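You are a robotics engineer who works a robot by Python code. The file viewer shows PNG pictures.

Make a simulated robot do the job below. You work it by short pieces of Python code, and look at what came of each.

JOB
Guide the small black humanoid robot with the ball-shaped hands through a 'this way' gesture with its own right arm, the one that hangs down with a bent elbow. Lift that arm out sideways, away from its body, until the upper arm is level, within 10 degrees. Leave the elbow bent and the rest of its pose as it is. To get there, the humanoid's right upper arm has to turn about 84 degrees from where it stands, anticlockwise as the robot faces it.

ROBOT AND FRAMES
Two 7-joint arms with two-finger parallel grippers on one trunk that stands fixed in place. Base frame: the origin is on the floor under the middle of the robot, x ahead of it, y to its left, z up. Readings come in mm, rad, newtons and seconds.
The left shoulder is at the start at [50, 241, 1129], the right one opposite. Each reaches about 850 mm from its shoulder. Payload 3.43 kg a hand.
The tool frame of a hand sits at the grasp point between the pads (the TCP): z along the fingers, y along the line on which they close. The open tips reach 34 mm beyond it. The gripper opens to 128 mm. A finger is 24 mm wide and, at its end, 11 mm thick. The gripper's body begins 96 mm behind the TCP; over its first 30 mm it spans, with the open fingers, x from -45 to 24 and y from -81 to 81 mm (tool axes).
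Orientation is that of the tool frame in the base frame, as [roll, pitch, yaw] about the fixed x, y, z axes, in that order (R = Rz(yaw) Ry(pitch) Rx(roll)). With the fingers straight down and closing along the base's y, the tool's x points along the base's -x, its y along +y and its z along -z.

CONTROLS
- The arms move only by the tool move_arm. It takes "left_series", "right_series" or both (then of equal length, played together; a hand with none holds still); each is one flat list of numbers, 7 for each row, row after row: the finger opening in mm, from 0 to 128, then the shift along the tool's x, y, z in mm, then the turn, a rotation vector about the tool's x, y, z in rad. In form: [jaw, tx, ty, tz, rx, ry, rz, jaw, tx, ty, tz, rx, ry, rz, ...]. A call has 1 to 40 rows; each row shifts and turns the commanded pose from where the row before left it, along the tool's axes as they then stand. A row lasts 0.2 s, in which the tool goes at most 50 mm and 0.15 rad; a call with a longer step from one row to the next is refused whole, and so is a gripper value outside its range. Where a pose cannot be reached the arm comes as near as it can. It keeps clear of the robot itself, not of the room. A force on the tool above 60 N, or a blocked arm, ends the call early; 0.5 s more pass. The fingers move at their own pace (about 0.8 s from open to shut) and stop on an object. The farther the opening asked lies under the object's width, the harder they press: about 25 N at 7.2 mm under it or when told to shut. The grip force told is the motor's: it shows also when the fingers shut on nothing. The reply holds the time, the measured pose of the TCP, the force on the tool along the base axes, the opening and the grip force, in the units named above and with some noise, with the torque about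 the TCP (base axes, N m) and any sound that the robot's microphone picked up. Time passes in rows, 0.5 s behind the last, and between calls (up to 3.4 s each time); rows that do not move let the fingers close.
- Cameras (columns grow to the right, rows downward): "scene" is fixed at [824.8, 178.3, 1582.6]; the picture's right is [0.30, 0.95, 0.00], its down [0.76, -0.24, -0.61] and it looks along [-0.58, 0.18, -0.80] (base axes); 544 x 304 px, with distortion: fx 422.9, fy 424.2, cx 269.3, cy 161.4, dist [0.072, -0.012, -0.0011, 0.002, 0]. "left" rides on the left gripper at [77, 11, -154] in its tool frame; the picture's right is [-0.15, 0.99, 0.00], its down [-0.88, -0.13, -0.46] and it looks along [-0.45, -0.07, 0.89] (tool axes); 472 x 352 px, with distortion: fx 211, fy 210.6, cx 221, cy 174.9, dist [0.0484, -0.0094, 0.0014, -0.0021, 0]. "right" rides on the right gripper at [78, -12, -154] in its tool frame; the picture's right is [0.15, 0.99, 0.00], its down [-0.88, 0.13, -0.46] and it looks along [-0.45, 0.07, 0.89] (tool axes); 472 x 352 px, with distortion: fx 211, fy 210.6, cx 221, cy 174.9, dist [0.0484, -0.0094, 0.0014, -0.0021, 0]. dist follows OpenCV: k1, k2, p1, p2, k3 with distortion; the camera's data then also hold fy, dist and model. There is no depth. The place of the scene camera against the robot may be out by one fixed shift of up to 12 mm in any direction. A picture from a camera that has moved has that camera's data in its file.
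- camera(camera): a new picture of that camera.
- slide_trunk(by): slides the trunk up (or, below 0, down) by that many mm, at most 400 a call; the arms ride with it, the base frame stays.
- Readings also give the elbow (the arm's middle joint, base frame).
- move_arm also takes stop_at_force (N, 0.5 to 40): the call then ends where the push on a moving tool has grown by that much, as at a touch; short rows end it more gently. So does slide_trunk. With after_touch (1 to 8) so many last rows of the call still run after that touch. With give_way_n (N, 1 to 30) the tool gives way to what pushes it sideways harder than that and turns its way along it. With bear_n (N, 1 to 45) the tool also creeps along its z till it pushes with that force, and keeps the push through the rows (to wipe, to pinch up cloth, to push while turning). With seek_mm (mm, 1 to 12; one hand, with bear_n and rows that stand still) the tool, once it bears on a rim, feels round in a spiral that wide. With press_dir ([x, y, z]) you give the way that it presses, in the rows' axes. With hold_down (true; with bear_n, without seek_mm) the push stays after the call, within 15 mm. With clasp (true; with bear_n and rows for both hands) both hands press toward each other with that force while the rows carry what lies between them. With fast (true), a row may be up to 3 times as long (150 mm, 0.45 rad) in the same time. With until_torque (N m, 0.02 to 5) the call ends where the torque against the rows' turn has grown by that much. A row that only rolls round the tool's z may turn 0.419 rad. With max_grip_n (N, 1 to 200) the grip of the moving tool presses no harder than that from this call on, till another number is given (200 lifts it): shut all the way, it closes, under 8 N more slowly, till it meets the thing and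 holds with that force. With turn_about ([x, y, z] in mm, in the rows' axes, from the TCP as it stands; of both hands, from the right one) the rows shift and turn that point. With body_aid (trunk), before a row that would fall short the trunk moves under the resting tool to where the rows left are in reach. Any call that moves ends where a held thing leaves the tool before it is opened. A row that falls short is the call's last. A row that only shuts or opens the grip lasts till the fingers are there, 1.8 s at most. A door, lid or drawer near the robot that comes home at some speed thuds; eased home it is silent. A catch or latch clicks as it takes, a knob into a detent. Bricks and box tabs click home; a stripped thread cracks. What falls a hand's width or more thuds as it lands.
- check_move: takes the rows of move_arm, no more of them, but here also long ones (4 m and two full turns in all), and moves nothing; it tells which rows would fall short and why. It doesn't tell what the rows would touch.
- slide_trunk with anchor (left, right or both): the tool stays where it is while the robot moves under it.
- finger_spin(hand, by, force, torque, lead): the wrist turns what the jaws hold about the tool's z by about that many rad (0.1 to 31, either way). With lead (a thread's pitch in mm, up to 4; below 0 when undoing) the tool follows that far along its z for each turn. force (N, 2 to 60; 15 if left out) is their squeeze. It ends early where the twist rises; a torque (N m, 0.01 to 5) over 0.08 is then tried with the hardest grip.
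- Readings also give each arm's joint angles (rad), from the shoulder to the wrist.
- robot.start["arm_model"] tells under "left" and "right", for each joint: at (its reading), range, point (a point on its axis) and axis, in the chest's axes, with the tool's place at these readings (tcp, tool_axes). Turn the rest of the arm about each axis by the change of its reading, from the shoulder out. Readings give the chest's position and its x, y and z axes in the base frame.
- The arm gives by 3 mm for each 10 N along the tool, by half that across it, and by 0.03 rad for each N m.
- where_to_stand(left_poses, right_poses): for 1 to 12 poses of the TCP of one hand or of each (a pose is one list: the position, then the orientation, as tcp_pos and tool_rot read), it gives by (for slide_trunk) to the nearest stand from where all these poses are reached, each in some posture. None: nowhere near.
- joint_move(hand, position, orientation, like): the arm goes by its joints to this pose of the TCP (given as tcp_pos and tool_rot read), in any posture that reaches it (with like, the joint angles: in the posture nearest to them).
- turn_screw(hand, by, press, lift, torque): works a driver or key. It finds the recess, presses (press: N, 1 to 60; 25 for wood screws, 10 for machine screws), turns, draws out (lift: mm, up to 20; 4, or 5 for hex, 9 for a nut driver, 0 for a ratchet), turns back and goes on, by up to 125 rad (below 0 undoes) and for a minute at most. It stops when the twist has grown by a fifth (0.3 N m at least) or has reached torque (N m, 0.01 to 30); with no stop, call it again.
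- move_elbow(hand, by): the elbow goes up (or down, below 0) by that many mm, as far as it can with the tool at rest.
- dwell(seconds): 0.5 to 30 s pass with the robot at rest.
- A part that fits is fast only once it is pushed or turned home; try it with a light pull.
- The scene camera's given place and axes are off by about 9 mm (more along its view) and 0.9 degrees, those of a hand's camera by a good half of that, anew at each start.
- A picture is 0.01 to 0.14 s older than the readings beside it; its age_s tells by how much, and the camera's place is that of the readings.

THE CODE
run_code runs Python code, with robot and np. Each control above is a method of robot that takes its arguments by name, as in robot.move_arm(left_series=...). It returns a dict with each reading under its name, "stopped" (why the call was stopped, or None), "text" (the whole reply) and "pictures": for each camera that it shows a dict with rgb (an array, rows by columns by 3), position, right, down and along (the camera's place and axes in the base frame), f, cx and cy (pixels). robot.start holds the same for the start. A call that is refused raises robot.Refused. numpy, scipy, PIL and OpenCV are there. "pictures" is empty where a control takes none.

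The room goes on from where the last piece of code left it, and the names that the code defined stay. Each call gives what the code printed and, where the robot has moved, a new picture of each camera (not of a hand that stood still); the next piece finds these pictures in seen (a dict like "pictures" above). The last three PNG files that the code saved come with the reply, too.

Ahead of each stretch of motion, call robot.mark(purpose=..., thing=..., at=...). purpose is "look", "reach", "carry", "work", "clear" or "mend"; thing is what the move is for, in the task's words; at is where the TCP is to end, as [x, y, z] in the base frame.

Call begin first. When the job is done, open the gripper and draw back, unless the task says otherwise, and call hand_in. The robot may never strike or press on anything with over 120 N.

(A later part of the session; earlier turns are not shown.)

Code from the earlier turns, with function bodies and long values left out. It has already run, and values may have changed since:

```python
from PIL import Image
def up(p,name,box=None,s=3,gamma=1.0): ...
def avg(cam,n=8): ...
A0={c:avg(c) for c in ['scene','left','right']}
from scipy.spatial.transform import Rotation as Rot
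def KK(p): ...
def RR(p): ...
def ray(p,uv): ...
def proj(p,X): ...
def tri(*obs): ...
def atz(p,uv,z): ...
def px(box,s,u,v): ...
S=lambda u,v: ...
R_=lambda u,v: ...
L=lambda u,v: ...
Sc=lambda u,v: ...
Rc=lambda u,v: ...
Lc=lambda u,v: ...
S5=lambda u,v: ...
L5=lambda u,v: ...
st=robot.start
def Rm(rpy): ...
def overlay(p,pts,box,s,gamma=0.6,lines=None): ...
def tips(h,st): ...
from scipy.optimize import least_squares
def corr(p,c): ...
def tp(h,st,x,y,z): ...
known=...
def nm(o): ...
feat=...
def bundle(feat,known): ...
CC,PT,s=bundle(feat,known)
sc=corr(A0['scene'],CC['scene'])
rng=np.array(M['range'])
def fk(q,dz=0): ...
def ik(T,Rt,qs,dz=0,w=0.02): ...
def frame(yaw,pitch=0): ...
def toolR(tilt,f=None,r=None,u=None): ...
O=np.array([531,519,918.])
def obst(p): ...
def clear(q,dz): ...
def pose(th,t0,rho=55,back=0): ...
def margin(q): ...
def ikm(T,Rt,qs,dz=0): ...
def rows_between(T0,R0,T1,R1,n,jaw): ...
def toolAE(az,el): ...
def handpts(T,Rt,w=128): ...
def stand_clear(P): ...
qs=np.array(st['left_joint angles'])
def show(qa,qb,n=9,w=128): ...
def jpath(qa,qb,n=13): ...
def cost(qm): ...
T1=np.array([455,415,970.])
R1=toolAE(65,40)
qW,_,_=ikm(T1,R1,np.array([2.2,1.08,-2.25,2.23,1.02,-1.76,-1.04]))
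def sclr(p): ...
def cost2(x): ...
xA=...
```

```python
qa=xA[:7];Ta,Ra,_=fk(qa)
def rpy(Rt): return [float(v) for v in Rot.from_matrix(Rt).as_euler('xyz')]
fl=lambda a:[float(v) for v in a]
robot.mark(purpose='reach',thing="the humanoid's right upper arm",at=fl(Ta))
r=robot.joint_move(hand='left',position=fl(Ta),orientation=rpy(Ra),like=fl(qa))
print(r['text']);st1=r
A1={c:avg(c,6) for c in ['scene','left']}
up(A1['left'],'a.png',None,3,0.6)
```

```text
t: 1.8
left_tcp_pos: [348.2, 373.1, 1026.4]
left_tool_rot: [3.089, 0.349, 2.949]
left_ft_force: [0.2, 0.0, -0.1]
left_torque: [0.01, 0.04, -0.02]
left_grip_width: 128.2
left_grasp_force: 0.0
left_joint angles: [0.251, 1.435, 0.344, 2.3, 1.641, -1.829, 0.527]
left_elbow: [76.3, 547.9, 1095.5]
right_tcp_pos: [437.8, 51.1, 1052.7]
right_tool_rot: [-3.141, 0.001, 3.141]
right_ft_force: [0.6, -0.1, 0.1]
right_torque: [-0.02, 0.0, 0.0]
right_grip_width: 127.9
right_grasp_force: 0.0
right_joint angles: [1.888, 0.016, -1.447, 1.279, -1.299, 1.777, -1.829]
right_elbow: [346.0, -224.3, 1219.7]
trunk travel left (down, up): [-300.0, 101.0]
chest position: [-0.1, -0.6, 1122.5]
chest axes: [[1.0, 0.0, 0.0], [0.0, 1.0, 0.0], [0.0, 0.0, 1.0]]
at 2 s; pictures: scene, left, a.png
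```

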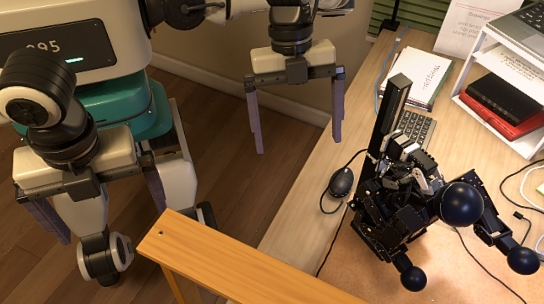

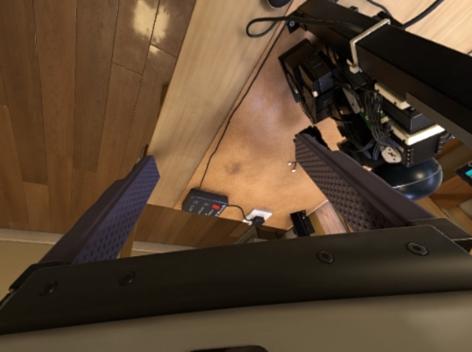

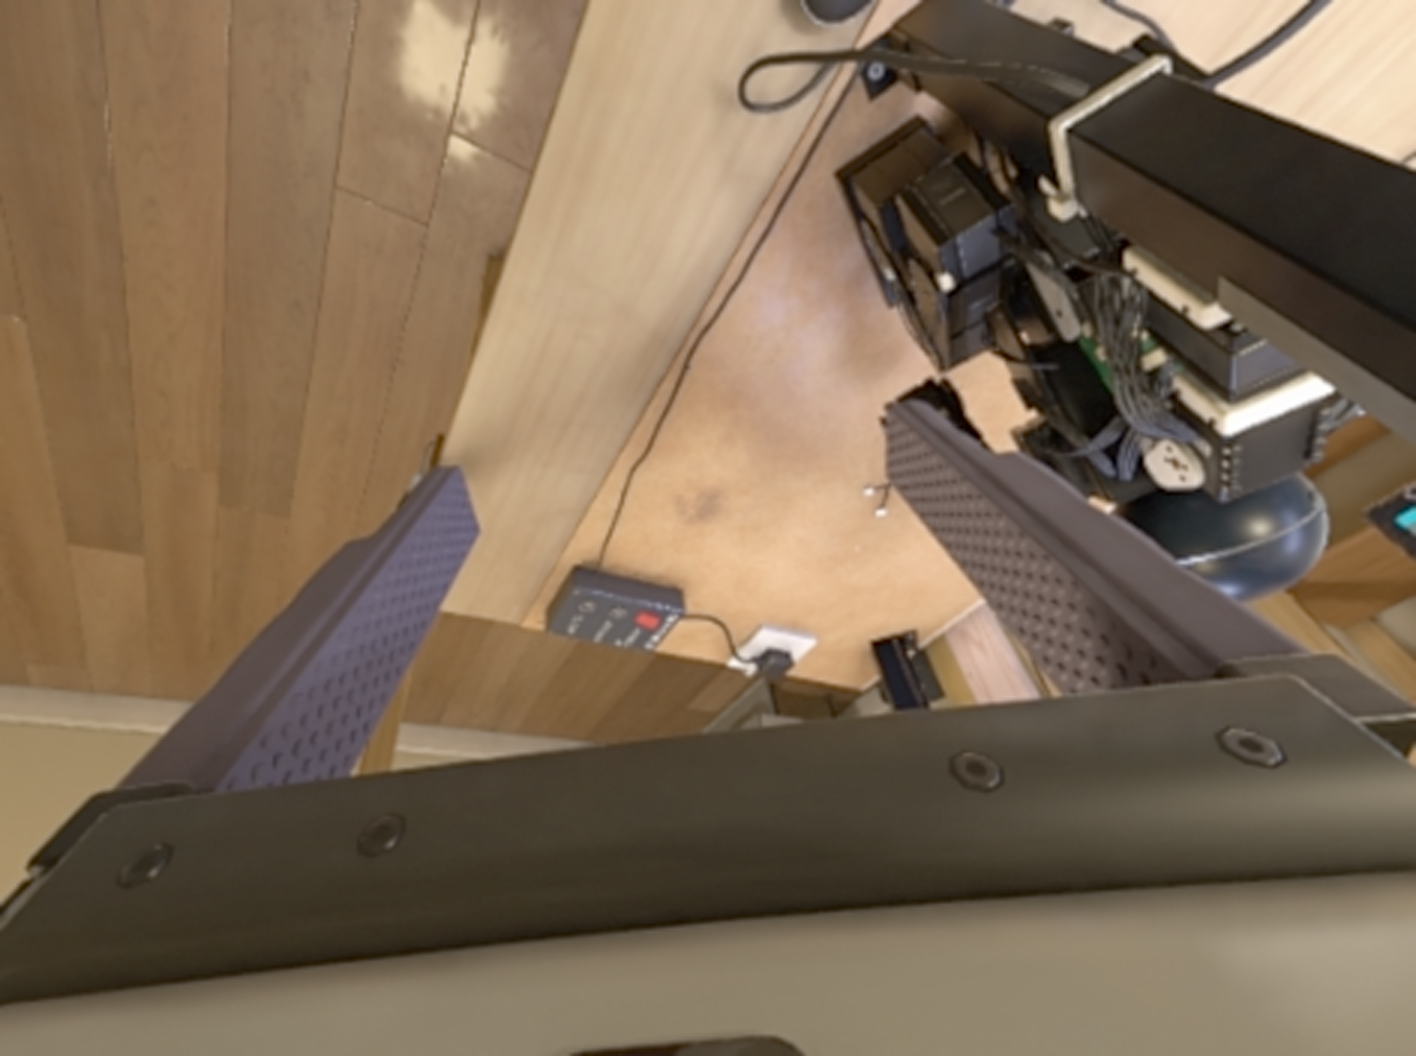

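```python
def campose(T,Rt):
    p0=A0['left'];T0=np.array(st['left_tcp_pos']);R0=Rm(st['left_tool_rot']);D=Rt@R0.T
    q=dict(p0);q['position']=T+D@(p0['position']-T0)
    for k in('right','down','along'):q[k]=D@p0[k]
    return q
def cur(r): return np.array(r['left_tcp_pos']),Rm(r['left_tool_rot'])
def rows_path(poses,jaws):
    out=[]
    for (Tp,Rp),(T,Rn),j in zip(poses[:-1],poses[1:],jaws):
        out+=[j]+list(Rp.T@(T-Tp))+list(Rot.from_matrix(Rp.T@Rn).as_rotvec())
    return fl(out)
def interp(a,b,n,ease=False):
    rv=Rot.from_matrix(a[1].T@b[1]).as_rotvec();o=[]
    for i in range(1,n+1):
        s=i/n
        if ease:s=0.5*s+0.5*(3*s*s-2*s**3)
        o.append((a[0]+(b[0]-a[0])*s,a[1]@Rot.from_rotvec(rv*s).as_matrix()))
    return o
W1=(np.array([450,420,960.]),toolAE(60,40))
print(proj(campose(*W1),[O,PT['elbow'],PT['ball'],PT['sro'],PT['sfi']]))
W2=pose(0,24,55,75)
print(proj(campose(*W2),[O,PT['elbow'],PT['ball'],PT['sro'],PT['sfi']]))
ps=[cur(st1)]+interp(cur(st1),W1,12)+interp(W1,W2,8)+interp(W2,pose(0,24,55,20),2)+[pose(t,24,55,20) for t in np.linspace(7,84,12)]
print([round(stand_clear(handpts(*p))) for p in ps])
print(robot.check_move(left_series=rows_path(ps,[110]*40))['text'])
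```

```text
[[230.427  90.992]
 [244.518 145.623]
 [260.343 117.225]
 [229.597  96.934]
 [230.045  65.353]]
[[211.038  97.966]
 [213.114 177.907]
 [271.164 170.097]
 [184.07   92.551]
 [228.938  71.19 ]]
[80, 73, 76, 88, 101, 113, 125, 122, 106, 89, 73, 61, 56, 60, 66, 73, 80, 89, 99, 109, 121, 100, 82, 86, 91, 95, 100, 104, 109, 113, 117, 111, 98, 84, 70]
left hand would fall short: row 17, 18, 19, 20, 21, 22, 23, 24, 25, 26 (row 17: joint 1, 2 at its end (1 is at the shoulder); short by 11.0 mm and 0.07 rad; another posture of the arm reaches the last pose; with body_aid the robot looks for a place from which the rows are in reach)
at 2 s; pictures: scene
```

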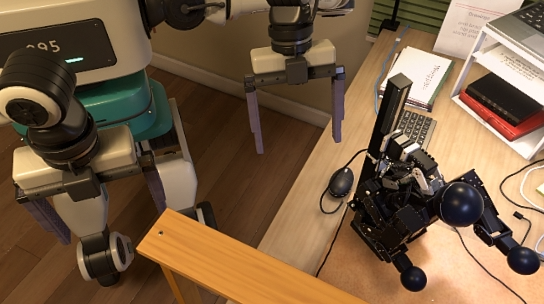

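```python
C=np.array(st1['chest position']);CA=np.array(st1['chest axes']).T
qc=np.array(st1['left_joint angles']);print(fk(qc)[0],st1['left_tcp_pos'])
for W in [(np.array([455,420,945.]),toolAE(62,38)),(np.array([470,420,935.]),toolAE(68,38)),(np.array([465,415,945.]),toolAE(65,42))]:
    qW,e1,e2=ikm(*W,np.array([1.92,1.07,-1.98,2.16,.93,-1.86,-1.01]));print(qW.round(2),e1,margin(qW));show(qc,qW,9)
    print(proj(campose(*W),[O,PT['elbow'],PT['ball'],PT['sro'],PT['sfi']]).round())
```

```text
[ 349.096  372.53  1028.091] [348.2, 373.1, 1026.4]
[ 2.06  1.   -2.26  2.17  0.9  -1.76 -0.92] 0.008135021334252108 0.24843718556336358
    [ 349.  373. 1028.] [ 0.35 -0.02 -0.94] wrist [ 267.  376. 1249.] elb [  77.  549. 1093.] stand 80 [251. 233.]
    [ 364.  366. 1000.] [ 0.32 -0.01 -0.95] wrist [ 290.  368. 1224.] elb [  94.  545. 1080.] stand 75 [241. 223.]
    [380. 354. 975.] [ 0.29  0.02 -0.96] wrist [ 312.  350. 1201.] elb [ 117.  540. 1073.] stand 95 [229. 214.]
    [395. 341. 954.] [ 0.27  0.07 -0.96] wrist [ 331.  325. 1180.] elb [ 142.  533. 1074.] stand 125 [210. 195.]
    [409. 332. 936.] [ 0.27  0.15 -0.95] wrist [ 345.  296. 1161.] elb [ 167.  526. 1083.] stand 133 [173. 161.]
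    [422. 333. 925.] [ 0.28  0.27 -0.92] wrist [ 355.  270. 1142.] elb [ 189.  517. 1101.] stand 144 [141. 136.]
    [435. 347. 920.] [ 0.31  0.4  -0.86] wrist [ 361.  251. 1123.] elb [ 206.  509. 1127.] stand 154 [120. 126.]
    [447. 376. 926.] [ 0.35  0.55 -0.76] wrist [ 365.  245. 1105.] elb [ 216.  501. 1159.] stand 107 [116. 128.]
    [455. 420. 945.] [ 0.37  0.7  -0.62] wrist [ 368.  256. 1090.] elb [ 216.  493. 1196.] stand 58 [132. 134.]
[[230.  87.]
 [244. 146.]
 [262. 118.]
 [228.  92.]
 [231.  60.]]
[ 2.02  0.89 -2.26  2.04  0.98 -1.75 -0.84] 0.005219771808085792 0.25241711671224776
    [ 349.  373. 1028.] [ 0.35 -0.02 -0.94] wrist [ 267.  376. 1249.] elb [  77.  549. 1093.] stand 80 [251. 233.]
    [365. 364. 997.] [ 0.3  -0.03 -0.95] wrist [ 294.  372. 1222.] elb [  96.  544. 1076.] stand 74 [238. 221.]
    [382. 348. 969.] [ 0.26 -0.03 -0.97] wrist [ 321.  354. 1197.] elb [ 121.  538. 1066.] stand 94 [223. 208.]
    [398. 331. 943.] [ 0.22  0.02 -0.97] wrist [ 345.  327. 1173.] elb [ 150.  529. 1066.] stand 126 [201. 191.]
    [412. 319. 923.] [ 0.21  0.1  -0.97] wrist [ 364.  295. 1152.] elb [ 179.  519. 1075.] stand 139 [164. 155.]
    [427. 318. 908.] [ 0.21  0.23 -0.95] wrist [ 377.  264. 1132.] elb [ 206.  508. 1094.] stand 154 [127. 128.]
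    [441. 333. 902.] [ 0.23  0.39 -0.89] wrist [ 386.  242. 1112.] elb [ 227.  496. 1123.] stand 174 [104. 107.]
    [457. 367. 909.] [ 0.27  0.56 -0.78] wrist [ 394.  235. 1094.] elb [ 239.  484. 1159.] stand 122 [100. 100.]
    [470. 420. 935.] [ 0.3   0.73 -0.62] wrist [ 400.  248. 1080.] elb [ 241.  473. 1200.] stand 68 [117. 106.]
[[229.  85.]
 [242. 148.]
 [266. 121.]
 [224.  90.]
 [232.  57.]]
[ 2.07  0.96 -2.23  2.09  1.02 -1.72 -0.93] 0.003661857966042761 0.28328412227928323
    [ 349.  373. 1028.] [ 0.35 -0.02 -0.94] wrist [ 267.  376. 1249.] elb [  77.  549. 1093.] stand 80 [251. 233.]
    [ 365.  364. 1001.] [ 0.31 -0.03 -0.95] wrist [ 292.  371. 1225.] elb [  95.  545. 1079.] stand 75 [240. 222.]
    [382. 349. 976.] [ 0.28 -0.02 -0.96] wrist [ 316.  354. 1203.] elb [ 119.  539. 1071.] stand 96 [226. 211.]
    [398. 333. 955.] [ 0.25  0.02 -0.97] wrist [ 338.  329. 1183.] elb [ 145.  532. 1072.] stand 124 [205. 191.]
    [413. 322. 937.] [ 0.24  0.09 -0.97] wrist [ 356.  300. 1165.] elb [ 172.  523. 1082.] stand 133 [168. 154.]
    [427. 321. 924.] [ 0.25  0.21 -0.95] wrist [ 369.  272. 1148.] elb [ 196.  514. 1101.] stand 147 [132. 127.]
    [441. 335. 919.] [ 0.27  0.35 -0.9 ] wrist [ 378.  252. 1131.] elb [ 214.  504. 1129.] stand 166 [110. 115.]
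    [455. 366. 924.] [ 0.3   0.51 -0.81] wrist [ 385.  245. 1115.] elb [ 224.  495. 1163.] stand 122 [105. 111.]
    [465. 415. 945.] [ 0.31  0.67 -0.67] wrist [ 391.  256. 1103.] elb [ 224.  485. 1202.] stand 69 [123. 114.]
[[225.  81.]
 [239. 141.]
 [260. 111.]
 [222.  88.]
 [227.  53.]]
at 2 s; pictures: none, as the robot has not moved
```

```python
W1=(np.array([455,418,938.]),toolAE(62,37))
qW,e1,e2=ikm(*W1,np.array([1.92,1.07,-1.98,2.16,.93,-1.86,-1.01]));print(qW,e1)
robot.mark(purpose='reach',thing="the humanoid's right upper arm",at=fl(W1[0]))
r=robot.joint_move(hand='left',position=fl(W1[0]),orientation=rpy(W1[1]),like=fl(qW))
print(r['text']);st2=r
A2={c:avg(c,10) for c in ['scene','left']}
up(A2['left'],'a.png',None,3,0.6)
up(A2['left'],'b.png',(190,40,300,180),9,0.5)
```

```text
[ 2.029  0.981 -2.264  2.172  0.88  -1.766 -0.886] 0.008726229709111053
t: 6.6
left_tcp_pos: [455.6, 418.3, 938.5]
left_tool_rot: [3.14, -0.93, 1.084]
left_ft_force: [0.7, -0.6, -0.5]
left_torque: [-0.02, 0.04, 0.01]
left_grip_width: 128.2
left_grasp_force: 0.1
left_joint angles: [1.986, 0.997, -2.206, 2.173, 0.862, -1.796, -0.908]
left_elbow: [220.0, 494.3, 1181.9]
right_tcp_pos: [437.9, 51.0, 1052.8]
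right_tool_rot: [-3.141, 0.001, 3.141]
right_ft_force: [-0.2, 0.8, 0.3]
right_torque: [-0.02, -0.01, -0.02]
right_grip_width: 127.9
right_grasp_force: 0.0
right_joint angles: [1.89, 0.014, -1.443, 1.278, -1.299, 1.782, -1.829]
right_elbow: [344.2, -226.4, 1220.7]
trunk travel left (down, up): [-293.0, 108.0]
chest position: [-0.2, -0.3, 1120.0]
chest axes: [[1.0, 0.0, 0.0], [0.0, 1.0, 0.0001], [0.0, -0.0001, 1.0]]
at 7 s; pictures: scene, left, a.png, b.png
```

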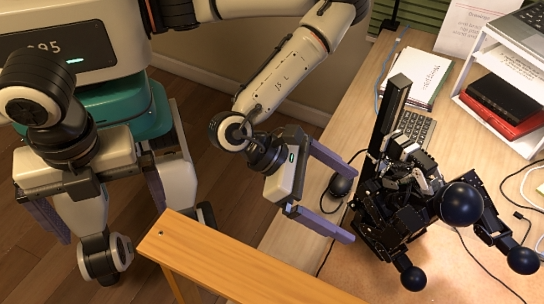

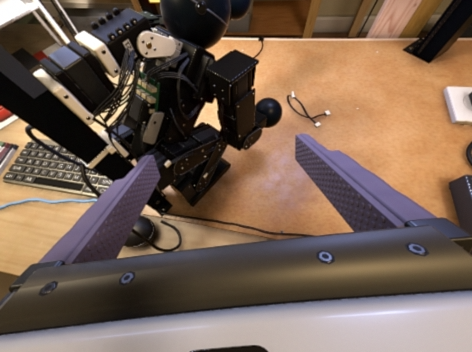

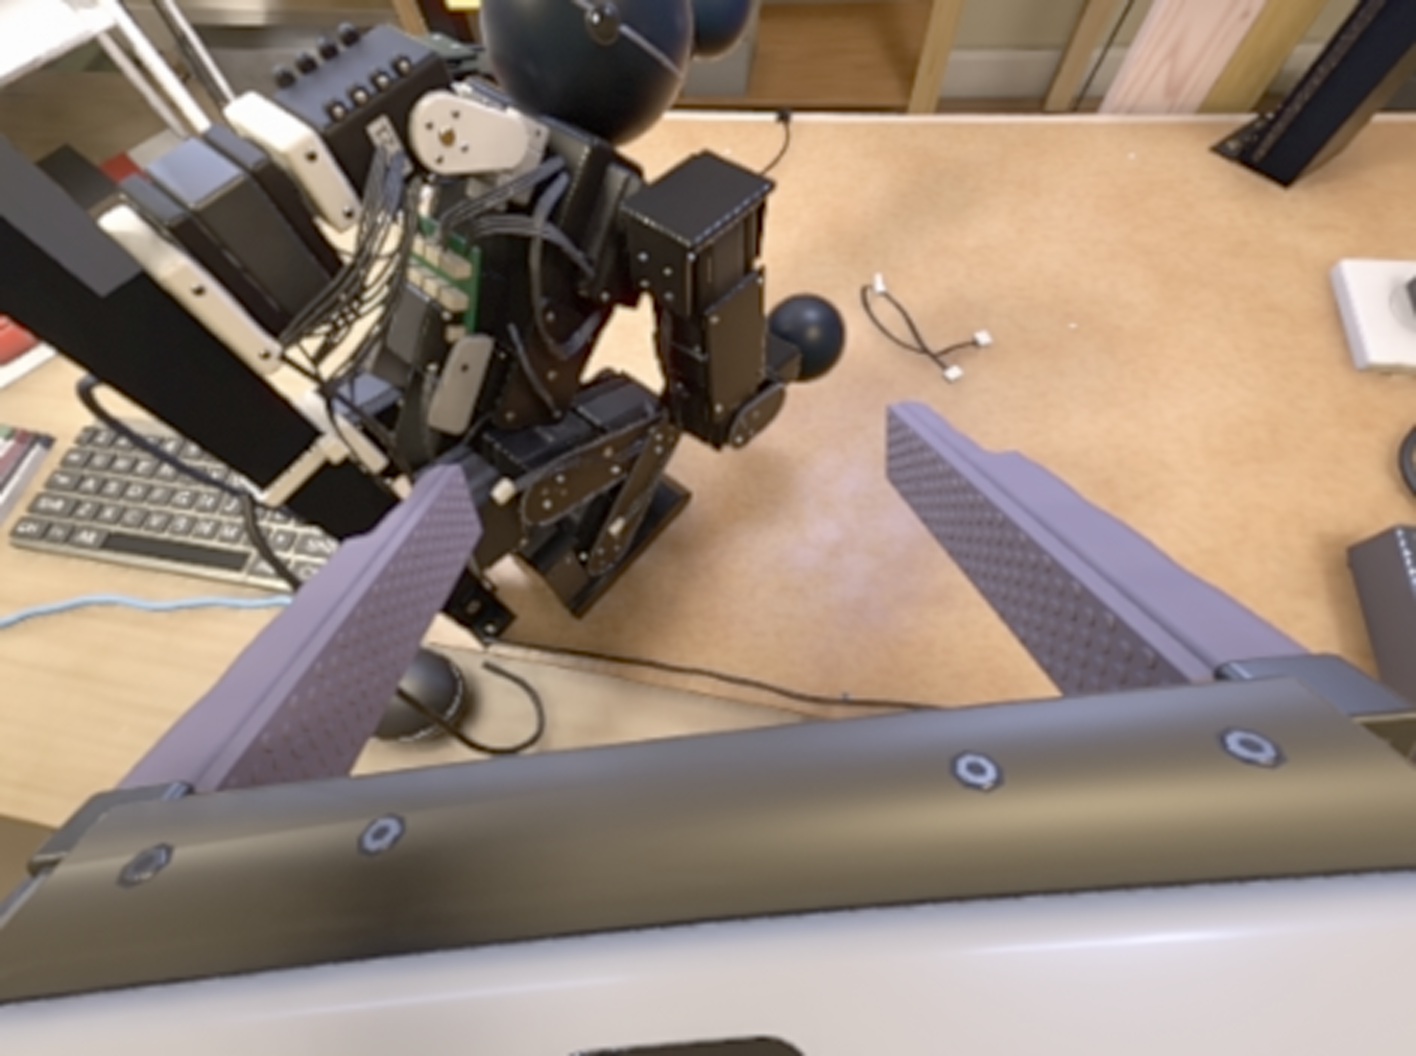

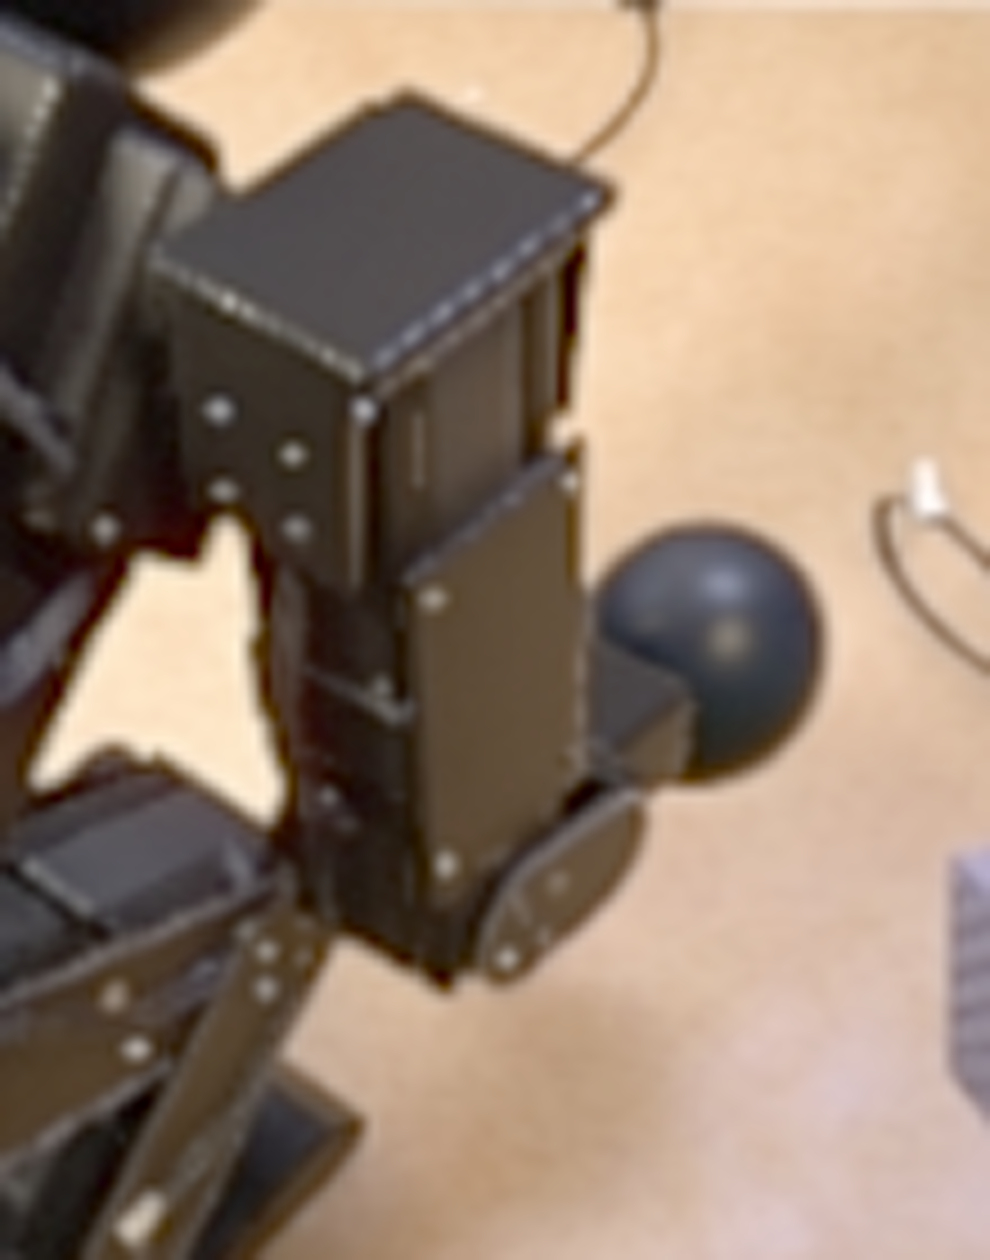

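```python
L2=lambda u,v:(A2['left'],px((190,40),9,u,v))
L2c=lambda u,v:(A2['left'],px((0,0),3,u,v))
L1c=lambda u,v:(A1['left'],px((0,0),3,u,v))
feat['sro'].append(L2(368,378));feat['sri'].append(L2(158,255));feat['sfo'].append(L2(612,190));feat['sfi'].append(L2(405,95))
feat['ball'].append(L2(703,652))
feat['ti']=[L(333,940),L2(218,408)];feat['to']=[L(275,960),L2(293,453)];feat['bi']=[L(317,907),L2(223,488)];feat['bo']=[L(267,925),L2(295,527)]
feat['ankle'].append(L2(140,1218));feat['elbow'].append(L2(530,918))
feat['footr']+=[L2c(578,617),L1c(838,175)];feat['footf'].append(L2(362,1125))
feat['base']+=[L2c(490,628),L1c(876,71)]
feat['c1']=[L(160,1060),L2c(953,373),L1c(869,491)];feat['c2']=[L(193,1130),L2c(982,339),L1c(881,512)]
feat['horn']=[L2c(447,136),L1c(1175,463),S(690,35)]
feat['hipw']=[L2c(503,491),L1c(946,281),S(250,203),L(217,465)]
feat.pop('loop')
CC,PT,s=bundle(feat,known)
print(CC);i=18+2*len(known);print(np.round(s.fun[:i],1))
for k in PT:
    n=2*len(feat[k]);print(k,PT[k].round(1),np.round(s.fun[i:i+n]*.7,1));i+=n
a=overlay(corr(A2['scene'],CC['scene']),tips('left',st2),(280,150,400,260),7)
Image.fromarray(a).save('a.png')
```

```text
{'scene': array([-6.243, -6.501,  3.803,  0.01 ,  0.   ,  0.008]), 'left': array([-5.59 ,  0.126,  1.698, -0.008,  0.004,  0.   ]), 'right': array([ 1.213, -0.211, -0.59 ,  0.002, -0.007,  0.006])}
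[-0.7 -0.7  0.3  0.9  0.   0.7 -1.9  0.   0.4 -1.1  0.6  0.   0.4 -0.1
 -0.1  0.2 -1.   0.8 -2.2  1.7  0.   1.7 -0.1  2.2 -0.4  0.2 -0.2 -1.
 -1.  -0.8 -1.  -0.3  1.1 -0.   0.9  0.3  0.2 -0.3 -0.1  0.5  0.3 -0.6
  0.1  0.2]
ball [592.1 523.8 817. ] [-0.1  0.1 -0.   0.9 -0.4  0.2]
elbow [526.5 485.7 838.4] [ 0.1 -1.8 -1.5 -0.  -0.  -0.4]
ankle [455.3 509.3 774.5] [ 0.3 -0.2 -0.   0.   0.1  0.2]
base [362.2 522.6 725.2] [-0.1 -0.3  0.1 -0.2  0.1  0.3  0.5 -0.7 -0.6 -0.3]
footr [409.5 496.9 724.8] [ 0.3  0.3  0.3 -0.6 -0.1 -0.5  0.1 -0.4 -0.5  0.3]
footf [510.7 524.  725.9] [ 0.3 -0.2 -0.1  0.3 -0.   0.4]
sro [514.4 499.4 937.8] [-0.4 -0.4  1.5 -0.2  0.5  0. ]
sri [505.3 530.1 939.5] [ 0.3  0.1 -0.4 -0.  -0.2 -0. ]
sfo [554.3 508.6 935.2] [ 0.   0.1 -0.2 -0.1 -0.1 -0.1]
sfi [545.6 538.7 935. ] [ 0.2  0.  -0.2  0.4 -0.2  0.2]
st1 [ 339.3  562.3 1094.9] [-0.1  0.1  0.   0. ]
st2 [ 367.   568.5 1097. ] [ 0.3 -0.3 -0.1 -0. ]
plug [498.9 867.3 721.8] [-0.3  0.3  0.4  0.1]
ti [503.5 517.3 927.6] [ 0.1  0.1 -0.   0.1]
to [506.  504.4 928.7] [ 0.  0. -0.  0.]
bi [501.8 516.2 917.3] [ 0.   0.1 -0.   0. ]
bo [505.2 505.1 917.3] [ 0.   0.1 -0.   0.1]
c1 [706.5 496.3 724.1] [ 0.4 -0.2 -0.   0.1 -0.2  0.4]
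c2 [740.8 505.7 724.9] [ 0.2 -0.4  0.1 -0.1 -0.1  0.2]
horn [464.1 560.  966.5] [ 0.1  0.3  0.2  0.3  0.1 -0.3]
hipw [416.1 509.1 860.8] [-0.  -0.2 -0.7  0.2  0.3 -0.1  0.2 -0.5]
at 7 s; pictures: a.png
```

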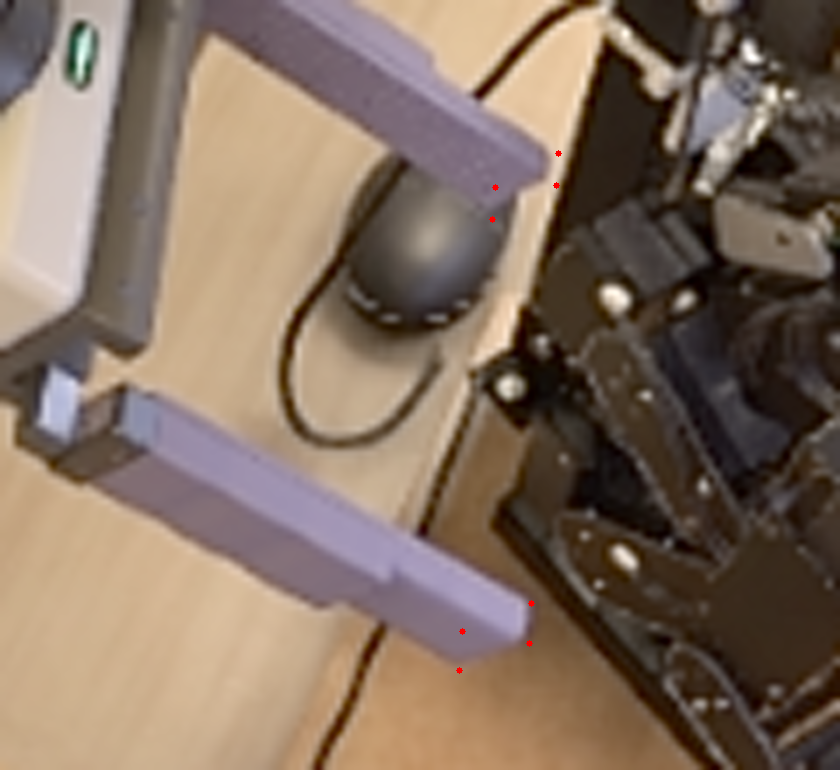

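```python
f_,r_,u_=frame(np.radians(15),np.radians(5))
O=np.array([528,517,921.])
W2=pose(0,26,48,78)
print(W2[0],proj(campose(*W2),[O,PT['elbow'],PT['ball'],PT['sro'],PT['sfi']]).round())
C=np.array(st2['chest position']);q=np.array(st2['left_joint angles'])
pp=[cur(st2)]+interp(cur(st2),W2,10,True)
for p in pp:
    q,e1,e2=ikm(*p,q);print(q.round(2),round(e1,1),clear(q,0).round())
ps=pp+interp(W2,pose(0,26,48,20),2)+[pose(t,26,48,20) for t in np.linspace(7,84,12)]
print(robot.check_move(left_series=rows_path(ps,[90]*40))['text'])
```

```text
[546.303 444.131 907.507] [[212. 105.]
 [223. 179.]
 [280. 166.]
 [189. 103.]
 [231.  77.]]
[ 2.04  0.98 -2.27  2.17  0.88 -1.77 -0.89] 0.0 [129. 134.]
[ 2.03  0.93 -2.28  2.12  0.92 -1.77 -0.85] 0.0 [124. 121.]
[ 2.02  0.86 -2.29  2.03  0.97 -1.78 -0.82] 0.0 [113. 105.]
[ 1.99  0.79 -2.3   1.93  1.04 -1.79 -0.79] 0.0 [90. 87.]
[ 1.96  0.71 -2.31  1.8   1.1  -1.8  -0.77] 0.0 [66. 71.]
[ 1.92  0.63 -2.32  1.66  1.16 -1.81 -0.76] 0.0 [44. 57.]
[ 1.88  0.56 -2.33  1.5   1.22 -1.82 -0.77] 0.0 [27. 48.]
[ 1.83  0.49 -2.34  1.33  1.27 -1.83 -0.8 ] 0.0 [19. 45.]
[ 1.77  0.42 -2.34  1.17  1.31 -1.85 -0.83] 0.0 [20. 46.]
[ 1.72  0.36 -2.34  1.    1.33 -1.86 -0.88] 0.0 [27. 49.]
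[ 1.67  0.32 -2.34  0.86  1.34 -1.88 -0.92] 0.0 [35. 51.]
every row is in reach
at 7 s; pictures: scene
```

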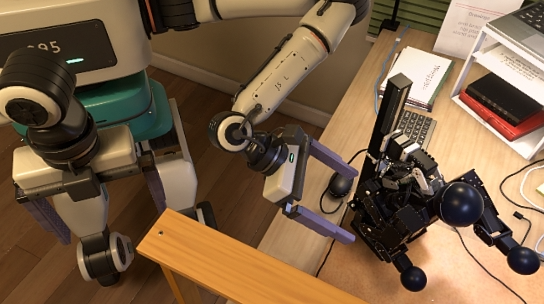

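```python
def hclear(T,Rt,w):
    P=np.array([[x,s*(w/2+t),z] for s in(-1,1) for x in(-12,0,12) for t in (0,14) for z in np.linspace(34,-96,14)])@Rt.T+T
    Q=(P-O)@np.array([f_,r_,u_]).T
    def bx(lo,hi): return np.linalg.norm(np.maximum(0,np.maximum(np.array(lo)-Q,Q-np.array(hi))),axis=1).min()
    return np.round([bx([-24,-18,-100],[24,28,18]),bx([0,-12,-120],[92,32,-66]),bx([-150,-200,-200],[-30,-15,80])])
W2=pose(0,26,48,64)
pp=[cur(st2)]+interp(cur(st2),W2,10,True)
pp=[(T+np.array([-2,14,0])*np.sin(np.pi*np.clip((T[0]-pp[0][0][0])/(W2[0][0]-pp[0][0][0]),0,1)),Rt) for T,Rt in pp]
jaws=list(np.linspace(125,100,10));q=np.array(st2['left_joint angles'])
for p,j in zip(pp,[128]+jaws):
    q,e1,e2=ikm(*p,q);print(p[0].round(),q.round(2),clear(q,0).round(),hclear(*p,j),round(stand_clear(handpts(*p))))
print(robot.check_move(left_series=rows_path(pp,jaws))['text'])
```

```text
[456. 418. 938.] [ 2.04  0.98 -2.27  2.17  0.88 -1.77 -0.89] [129. 134.] [67. 95. 13.] 60
[461. 424. 936.] [ 2.03  0.94 -2.28  2.12  0.91 -1.77 -0.86] [128. 124.] [59. 86. 12.] 59
[468. 430. 933.] [ 2.01  0.89 -2.29  2.04  0.95 -1.78 -0.84] [119. 112.] [48. 74. 10.] 58
[477. 438. 929.] [ 1.99  0.83 -2.3   1.94  1.   -1.79 -0.82] [100.  98.] [37. 61.  9.] 58
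[486. 445. 925.] [ 1.95  0.77 -2.31  1.81  1.05 -1.79 -0.8 ] [81. 85.] [25. 50.  9.] 61
[497. 451. 920.] [ 1.91  0.69 -2.31  1.67  1.11 -1.8  -0.79] [62. 72.] [16. 42. 12.] 66
[508. 455. 915.] [ 1.87  0.62 -2.32  1.52  1.17 -1.81 -0.79] [47. 63.] [ 9. 35. 16.] 73
[519. 457. 911.] [ 1.82  0.54 -2.33  1.35  1.23 -1.82 -0.81] [39. 57.] [13. 30. 23.] 83
[528. 457. 907.] [ 1.76  0.47 -2.33  1.18  1.27 -1.84 -0.84] [37. 56.] [19. 26. 30.] 92
[537. 457. 904.] [ 1.71  0.4  -2.33  1.02  1.3  -1.85 -0.88] [40. 58.] [23. 23. 37.] 101
[543. 456. 901.] [ 1.66  0.35 -2.33  0.89  1.32 -1.86 -0.92] [45. 60.] [26. 21. 42.] 108
every row is in reach
at 7 s; pictures: scene
```

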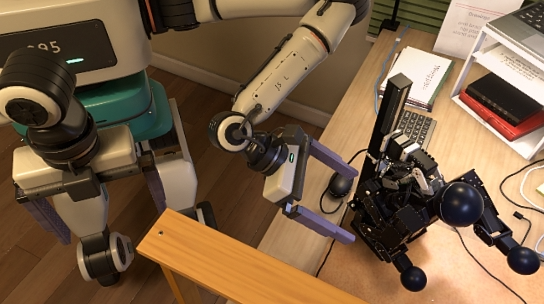

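```python
W2=pose(0,26,48,64)
pp=[cur(st2)]+interp(cur(st2),W2,10,True)
pp=[(T+np.array([0,8,0])*np.sin(np.pi*np.clip((T[0]-pp[0][0][0])/(W2[0][0]-pp[0][0][0]),0,1)),Rt) for T,Rt in pp]
jaws=[128]*6+[122,116,108,100]
print([hclear(*p,j) for p,j in zip(pp[1:],jaws)])
robot.mark(purpose='reach',thing="the humanoid's right upper arm",at=fl(W2[0]))
r=robot.move_arm(left_series=rows_path(pp,jaws))
print(r['text']);st3=r
A3={c:avg(c,12) for c in ['scene','left']}
up(A3['left'],'a.png',None,3,0.6)
up(A3['left'],'b.png',(170,60,320,220),8,0.5)
```

```text
[array([61., 87., 12.]), array([53., 77., 12.]), array([44., 66., 11.]), array([34., 56., 12.]), array([25., 47., 15.]), array([21., 39., 20.]), array([22., 32., 26.]), array([24., 27., 32.]), array([26., 24., 38.]), array([26., 21., 42.])]
t: 9.0
left_tcp_pos: [541.2, 455.6, 900.3]
left_tool_rot: [-2.93, -1.103, 1.643]
left_ft_force: [-0.2, 1.1, -0.3]
left_torque: [0.01, 0.01, 0.0]
left_grip_width: 100.1
left_grasp_force: 0.2
left_joint angles: [1.571, 0.393, -2.124, 0.871, 1.129, -1.936, -0.948]
left_elbow: [342.2, 345.9, 1118.2]
right_tcp_pos: [437.7, 51.1, 1052.7]
right_tool_rot: [-3.141, 0.001, 3.141]
right_ft_force: [-0.2, 0.4, 1.3]
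right_torque: [-0.01, 0.02, -0.01]
right_grip_width: 127.9
right_grasp_force: 0.0
right_joint angles: [1.878, 0.019, -1.452, 1.292, -1.306, 1.768, -1.824]
right_elbow: [344.8, -227.2, 1225.3]
left joints allow a turn about the tool's z of: [2.094, -4.014]
trunk travel left (down, up): [-299.0, 102.0]
chest position: [0.2, 0.1, 1127.9]
chest axes: [[1.0, 0.0, 0.0002], [0.0, 1.0, -0.0001], [-0.0002, 0.0001, 1.0]]
at 9 s; pictures: scene, left, a.png, b.png
```

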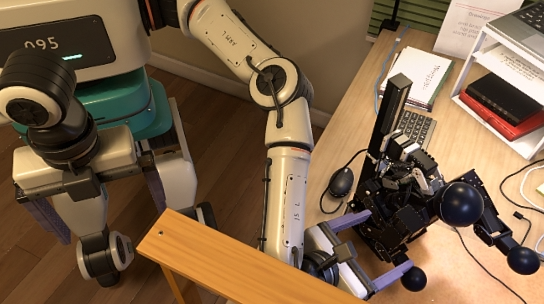

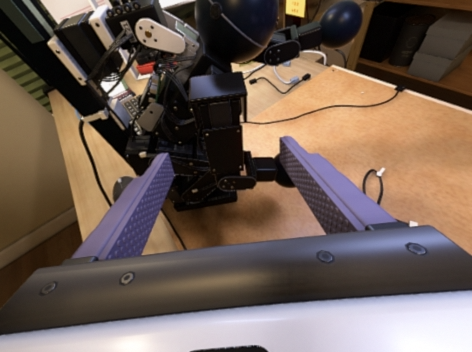

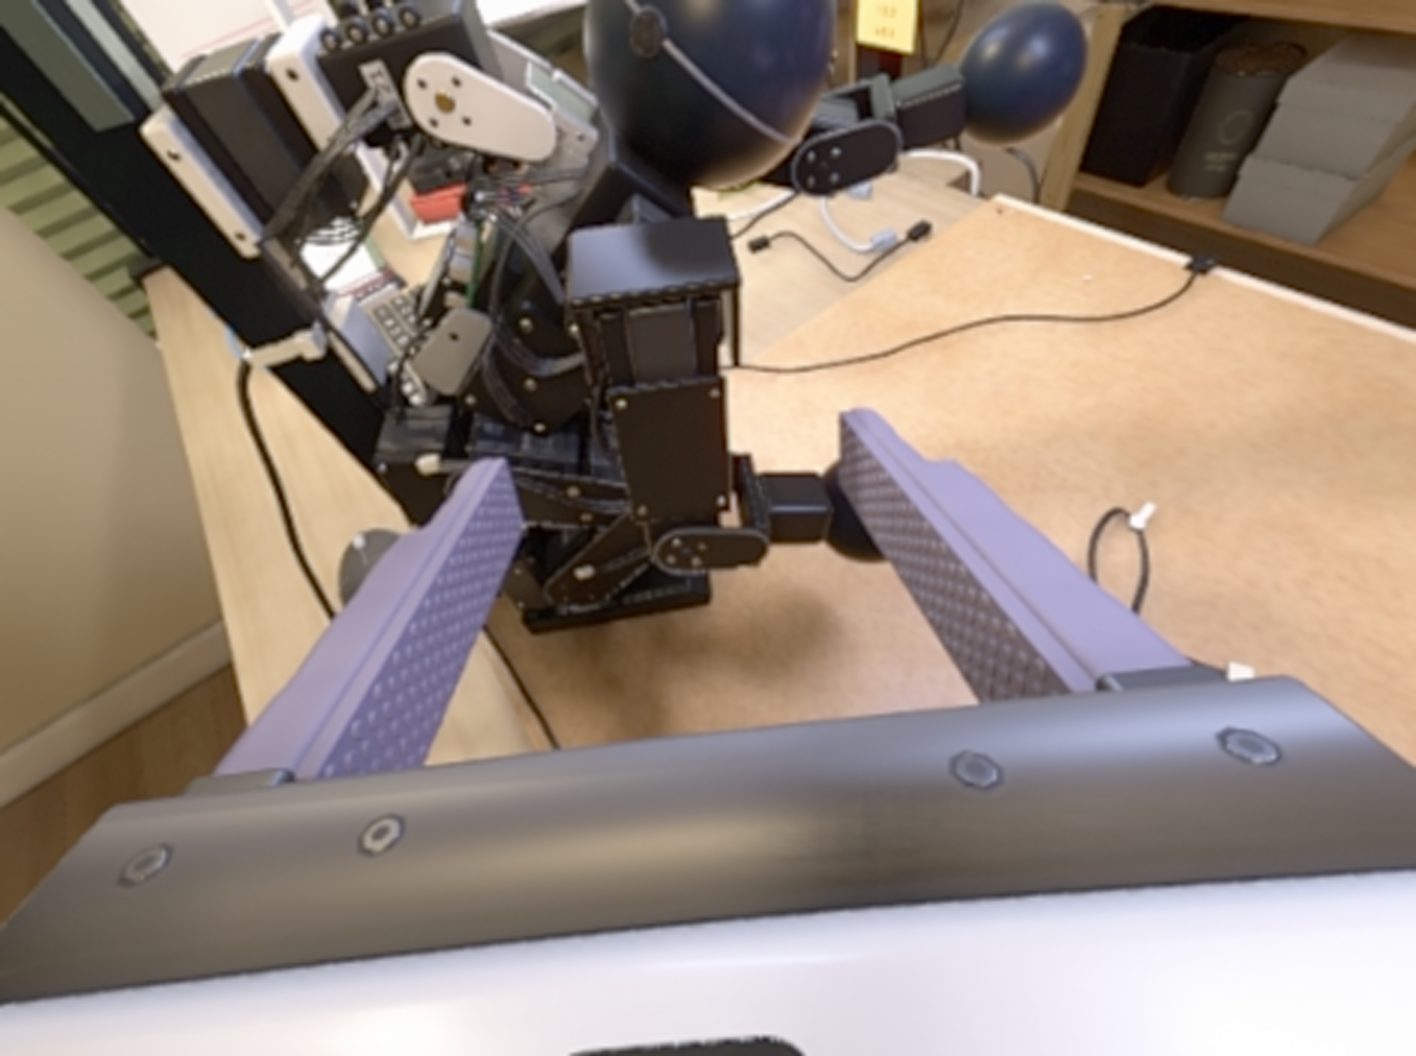

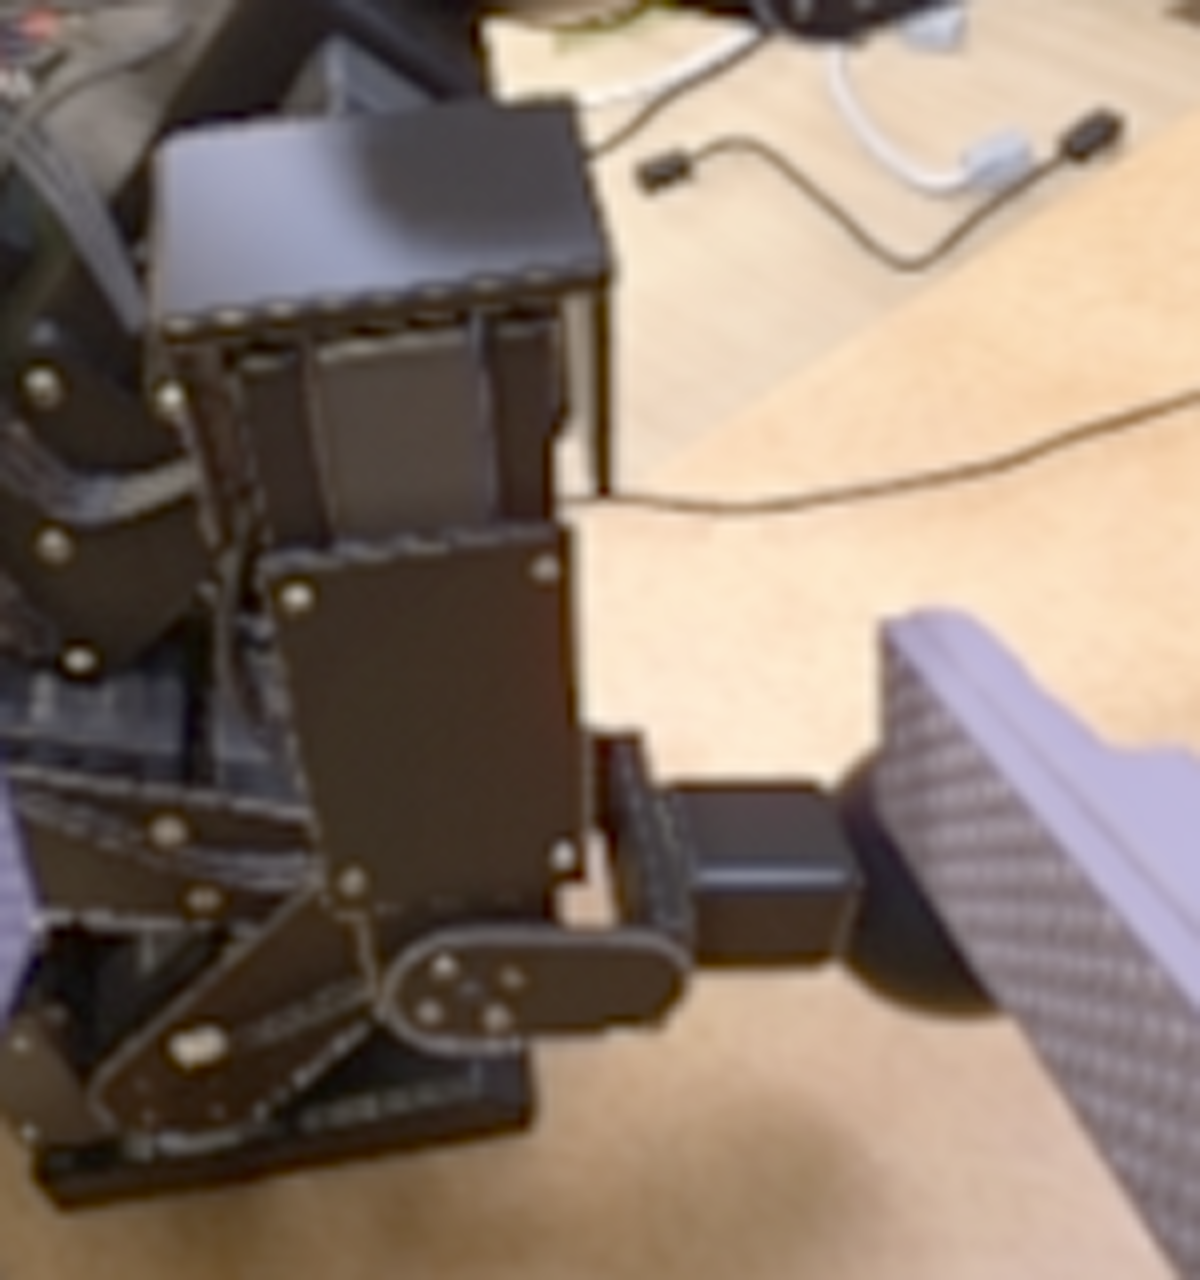

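```python
L3=lambda u,v:(A3['left'],px((170,60),8,u,v))
L3c=lambda u,v:(A3['left'],px((0,0),3,u,v))
feat['sro']+= [L3(160,330)];feat['sri']+=[L3(160,148)];feat['sfo']+=[L3(610,265)];feat['sfi']+=[L3(572,97)]
feat['prt']=[L2(432,597),L3(296,595)];feat['pft']=[L2(568,482),L3(545,568)];feat['prb']=[L2(446,863),L3(351,882)];feat['pfb']=[L2(577,755),L3(563,855)]
feat['elbow']=[L2(531,919),L3(470,992)]
feat['e1']=[L2(507,958),L3(429,1012)];feat['e2']=[L2(557,880),L3(511,977)]
feat['ankle']+=[L3(197,1045)];feat['horn']+=[L3c(445,102)];feat['hipw']+=[L3c(428,463)];feat['plug']+=[L3c(759,243)]
feat['lball']=[S5(1018,1052),L3c(1024,72)]
print(proj(corr(A3['left'],CC['left']),[PT['c1'],PT['c2']])*3)
known2=known+[('scene',A2['scene'],px((280,150),7,548,178),tp('left',st2,12,-67,34)),('scene',A2['scene'],px((280,150),7,487,210),tp('left',st2,-12,-67,34)),('scene',A2['scene'],px((280,150),7,530,603),tp('left',st2,12,67,34))]
CC,PT,s=bundle(feat,known2)
print(CC);i=18+2*len(known2);print(np.round(s.fun[:i],1))
for k in PT:
    n=2*len(feat[k]);print(k,PT[k].round(1),(np.array([f_,r_,u_])@(PT[k]-O)).round(1),np.round(s.fun[i:i+n]*.7,1));i+=n
up(A2['left'],'a.png',(200,70,270,160),14,0.4)
up(A3['left'],'b.png',(180,85,270,200),11,0.4)
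up(A0['left'],'c.png',(245,170,300,240),16,0.4)
```

```text
[[1135.231  682.928]
 [1227.794  670.683]]
{'scene': array([-8.731, -5.389,  3.796,  0.011,  0.003,  0.01 ]), 'left': array([-5.153, -0.181,  3.265, -0.008,  0.005,  0.001]), 'right': array([ 1.403, -0.495, -0.689,  0.   , -0.008,  0.006])}
[-1.  -0.6  0.3  0.9  0.3  0.8 -1.7 -0.1  0.8 -1.2  0.7  0.1  0.5 -0.2
 -0.2  0.  -1.1  0.8 -2.3  1.2 -0.3  1.  -0.4  1.5 -0.2  0.2 -0.1 -1.1
 -2.4 -0.7 -2.2  0.   1.2 -0.3  1.   0.3  0.2 -0.2 -0.1  0.5  0.2 -0.6
  0.   0.1  1.3 -0.8  0.9 -0.5  0.3  1.1]
ball [592.7 524.  816. ] [ 73.2  10.  -99. ] [-0.  -0.2 -0.3  0.7 -0.3  0.1]
elbow [526.8 484.8 837. ] [ -2.1  30.7 -84.5] [ 0.1  0.3  0.  -0.2]
ankle [456.  509.4 773.8] [ -58.4  -11.3 -152.9] [ 0.2 -0.3 -0.2  0.   0.2  0.2 -0.1 -0.2]
base [363.1 522.8 724.8] [-140.1  -48.3 -209.2] [-0.2 -0.4  0.1 -0.1  0.   0.4  0.4 -0.8 -0.5 -0.5]
footr [410.4 497.1 724.4] [-101.1  -11.2 -206.2] [ 0.2  0.2  0.2 -0.5 -0.2 -0.3  0.1 -0.5 -0.5  0.2]
footf [511.5 524.3 725.1] [   3.   -11.3 -196.3] [ 0.3 -0.3 -0.2  0.2  0.   0.3]
sro [513.3 497.5 938.9] [-20.7  15.   16.1] [-1.6 -1.6  0.4  0.   0.1  0.1  0.4 -0.1]
sri [505.1 529.2 939.3] [-20.5 -17.7  16.6] [-0.4 -0.5 -1.   0.1 -0.5  0.   0.9 -0.2]
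sfo [555.6 509.5 933.6] [23.5 14.4 14.7] [ 0.6  0.3  0.1  0.   0.1 -0.4 -0.5  0.4]
sfi [547.1 539.8 933.4] [ 23.2 -17.   14.4] [ 0.9  0.3  0.2  0.6  0.1 -0.3 -0.9  0.8]
st1 [ 339.8  562.6 1093.7] [-184.4  -92.7  157.3] [-0.3  0.2  0.1  0. ]
st2 [ 367.5  568.7 1095.7] [-156.3  -91.5  161.7] [ 0.2 -0.1 -0.1 -0. ]
plug [500.8 868.8 720.3] [  82.  -346.8 -194.3] [-0.3  0.3  0.7  0.4 -0.3  0.3]
ti [504.3 517.7 926.2] [-23.1  -6.8   3.2] [ 0.1  0.1 -0.   0.1]
to [506.7 504.8 927.4] [-24.2   6.2   4.3] [ 0.  0. -0.  0.]
bi [502.6 516.6 915.9] [-24.1  -6.2  -7.2] [ 0.   0.1 -0.   0. ]
bo [505.9 505.5 916. ] [-23.8   5.4  -7.1] [ 0.   0.1 -0.   0.1]
c1 [706.2 496.2 724.1] [ 183.3   66.2 -181.6] [ 0.3 -0.2 -0.   0.  -0.3  0.2]
c2 [740.5 505.6 724.8] [ 218.6   66.  -177.8] [ 0.1 -0.5  0.1 -0.2 -0.2  0.1]
horn [464.8 559.8 965.9] [-53.7 -57.7  40.4] [-0.  -0.2  0.2  0.3 -0.1 -0.5  0.1  0.5]
hipw [416.8 509.  860.1] [-103.8  -21.   -70.2] [-0.  -0.1 -1.   0.   0.1 -0.1 -0.  -0.3  0.2 -0.5]
prt [518.1 494.8 905. ] [-13.9  18.9 -17.3] [ 0.  0.  0. -0.]
pft [545.2 502.7 900.6] [ 14.6  18.3 -19.2] [ 0.1  0.2  0.  -0.1]
prb [514.  488.3 858.7] [-15.5  24.1 -63.9] [ 0.2  0.5  0.1 -0.4]
pfb [541.8 494.3 856.6] [ 13.   25.5 -63.5] [-0.  -0.1 -0.   0.1]
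e1 [520.6 482.7 834.5] [ -8.4  31.2 -87.6] [ 0.1  0.2  0.  -0.2]
e2 [533.  486.3 839.6] [  4.   30.9 -81.4] [ 0.2  0.6  0.1 -0.5]
lball [643.9 674.1 901.1] [ 153.8 -121.8   -6.5] [-0.   0.5 -0.3 -0.2]
at 9 s; pictures: a.png, b.png, c.png
```

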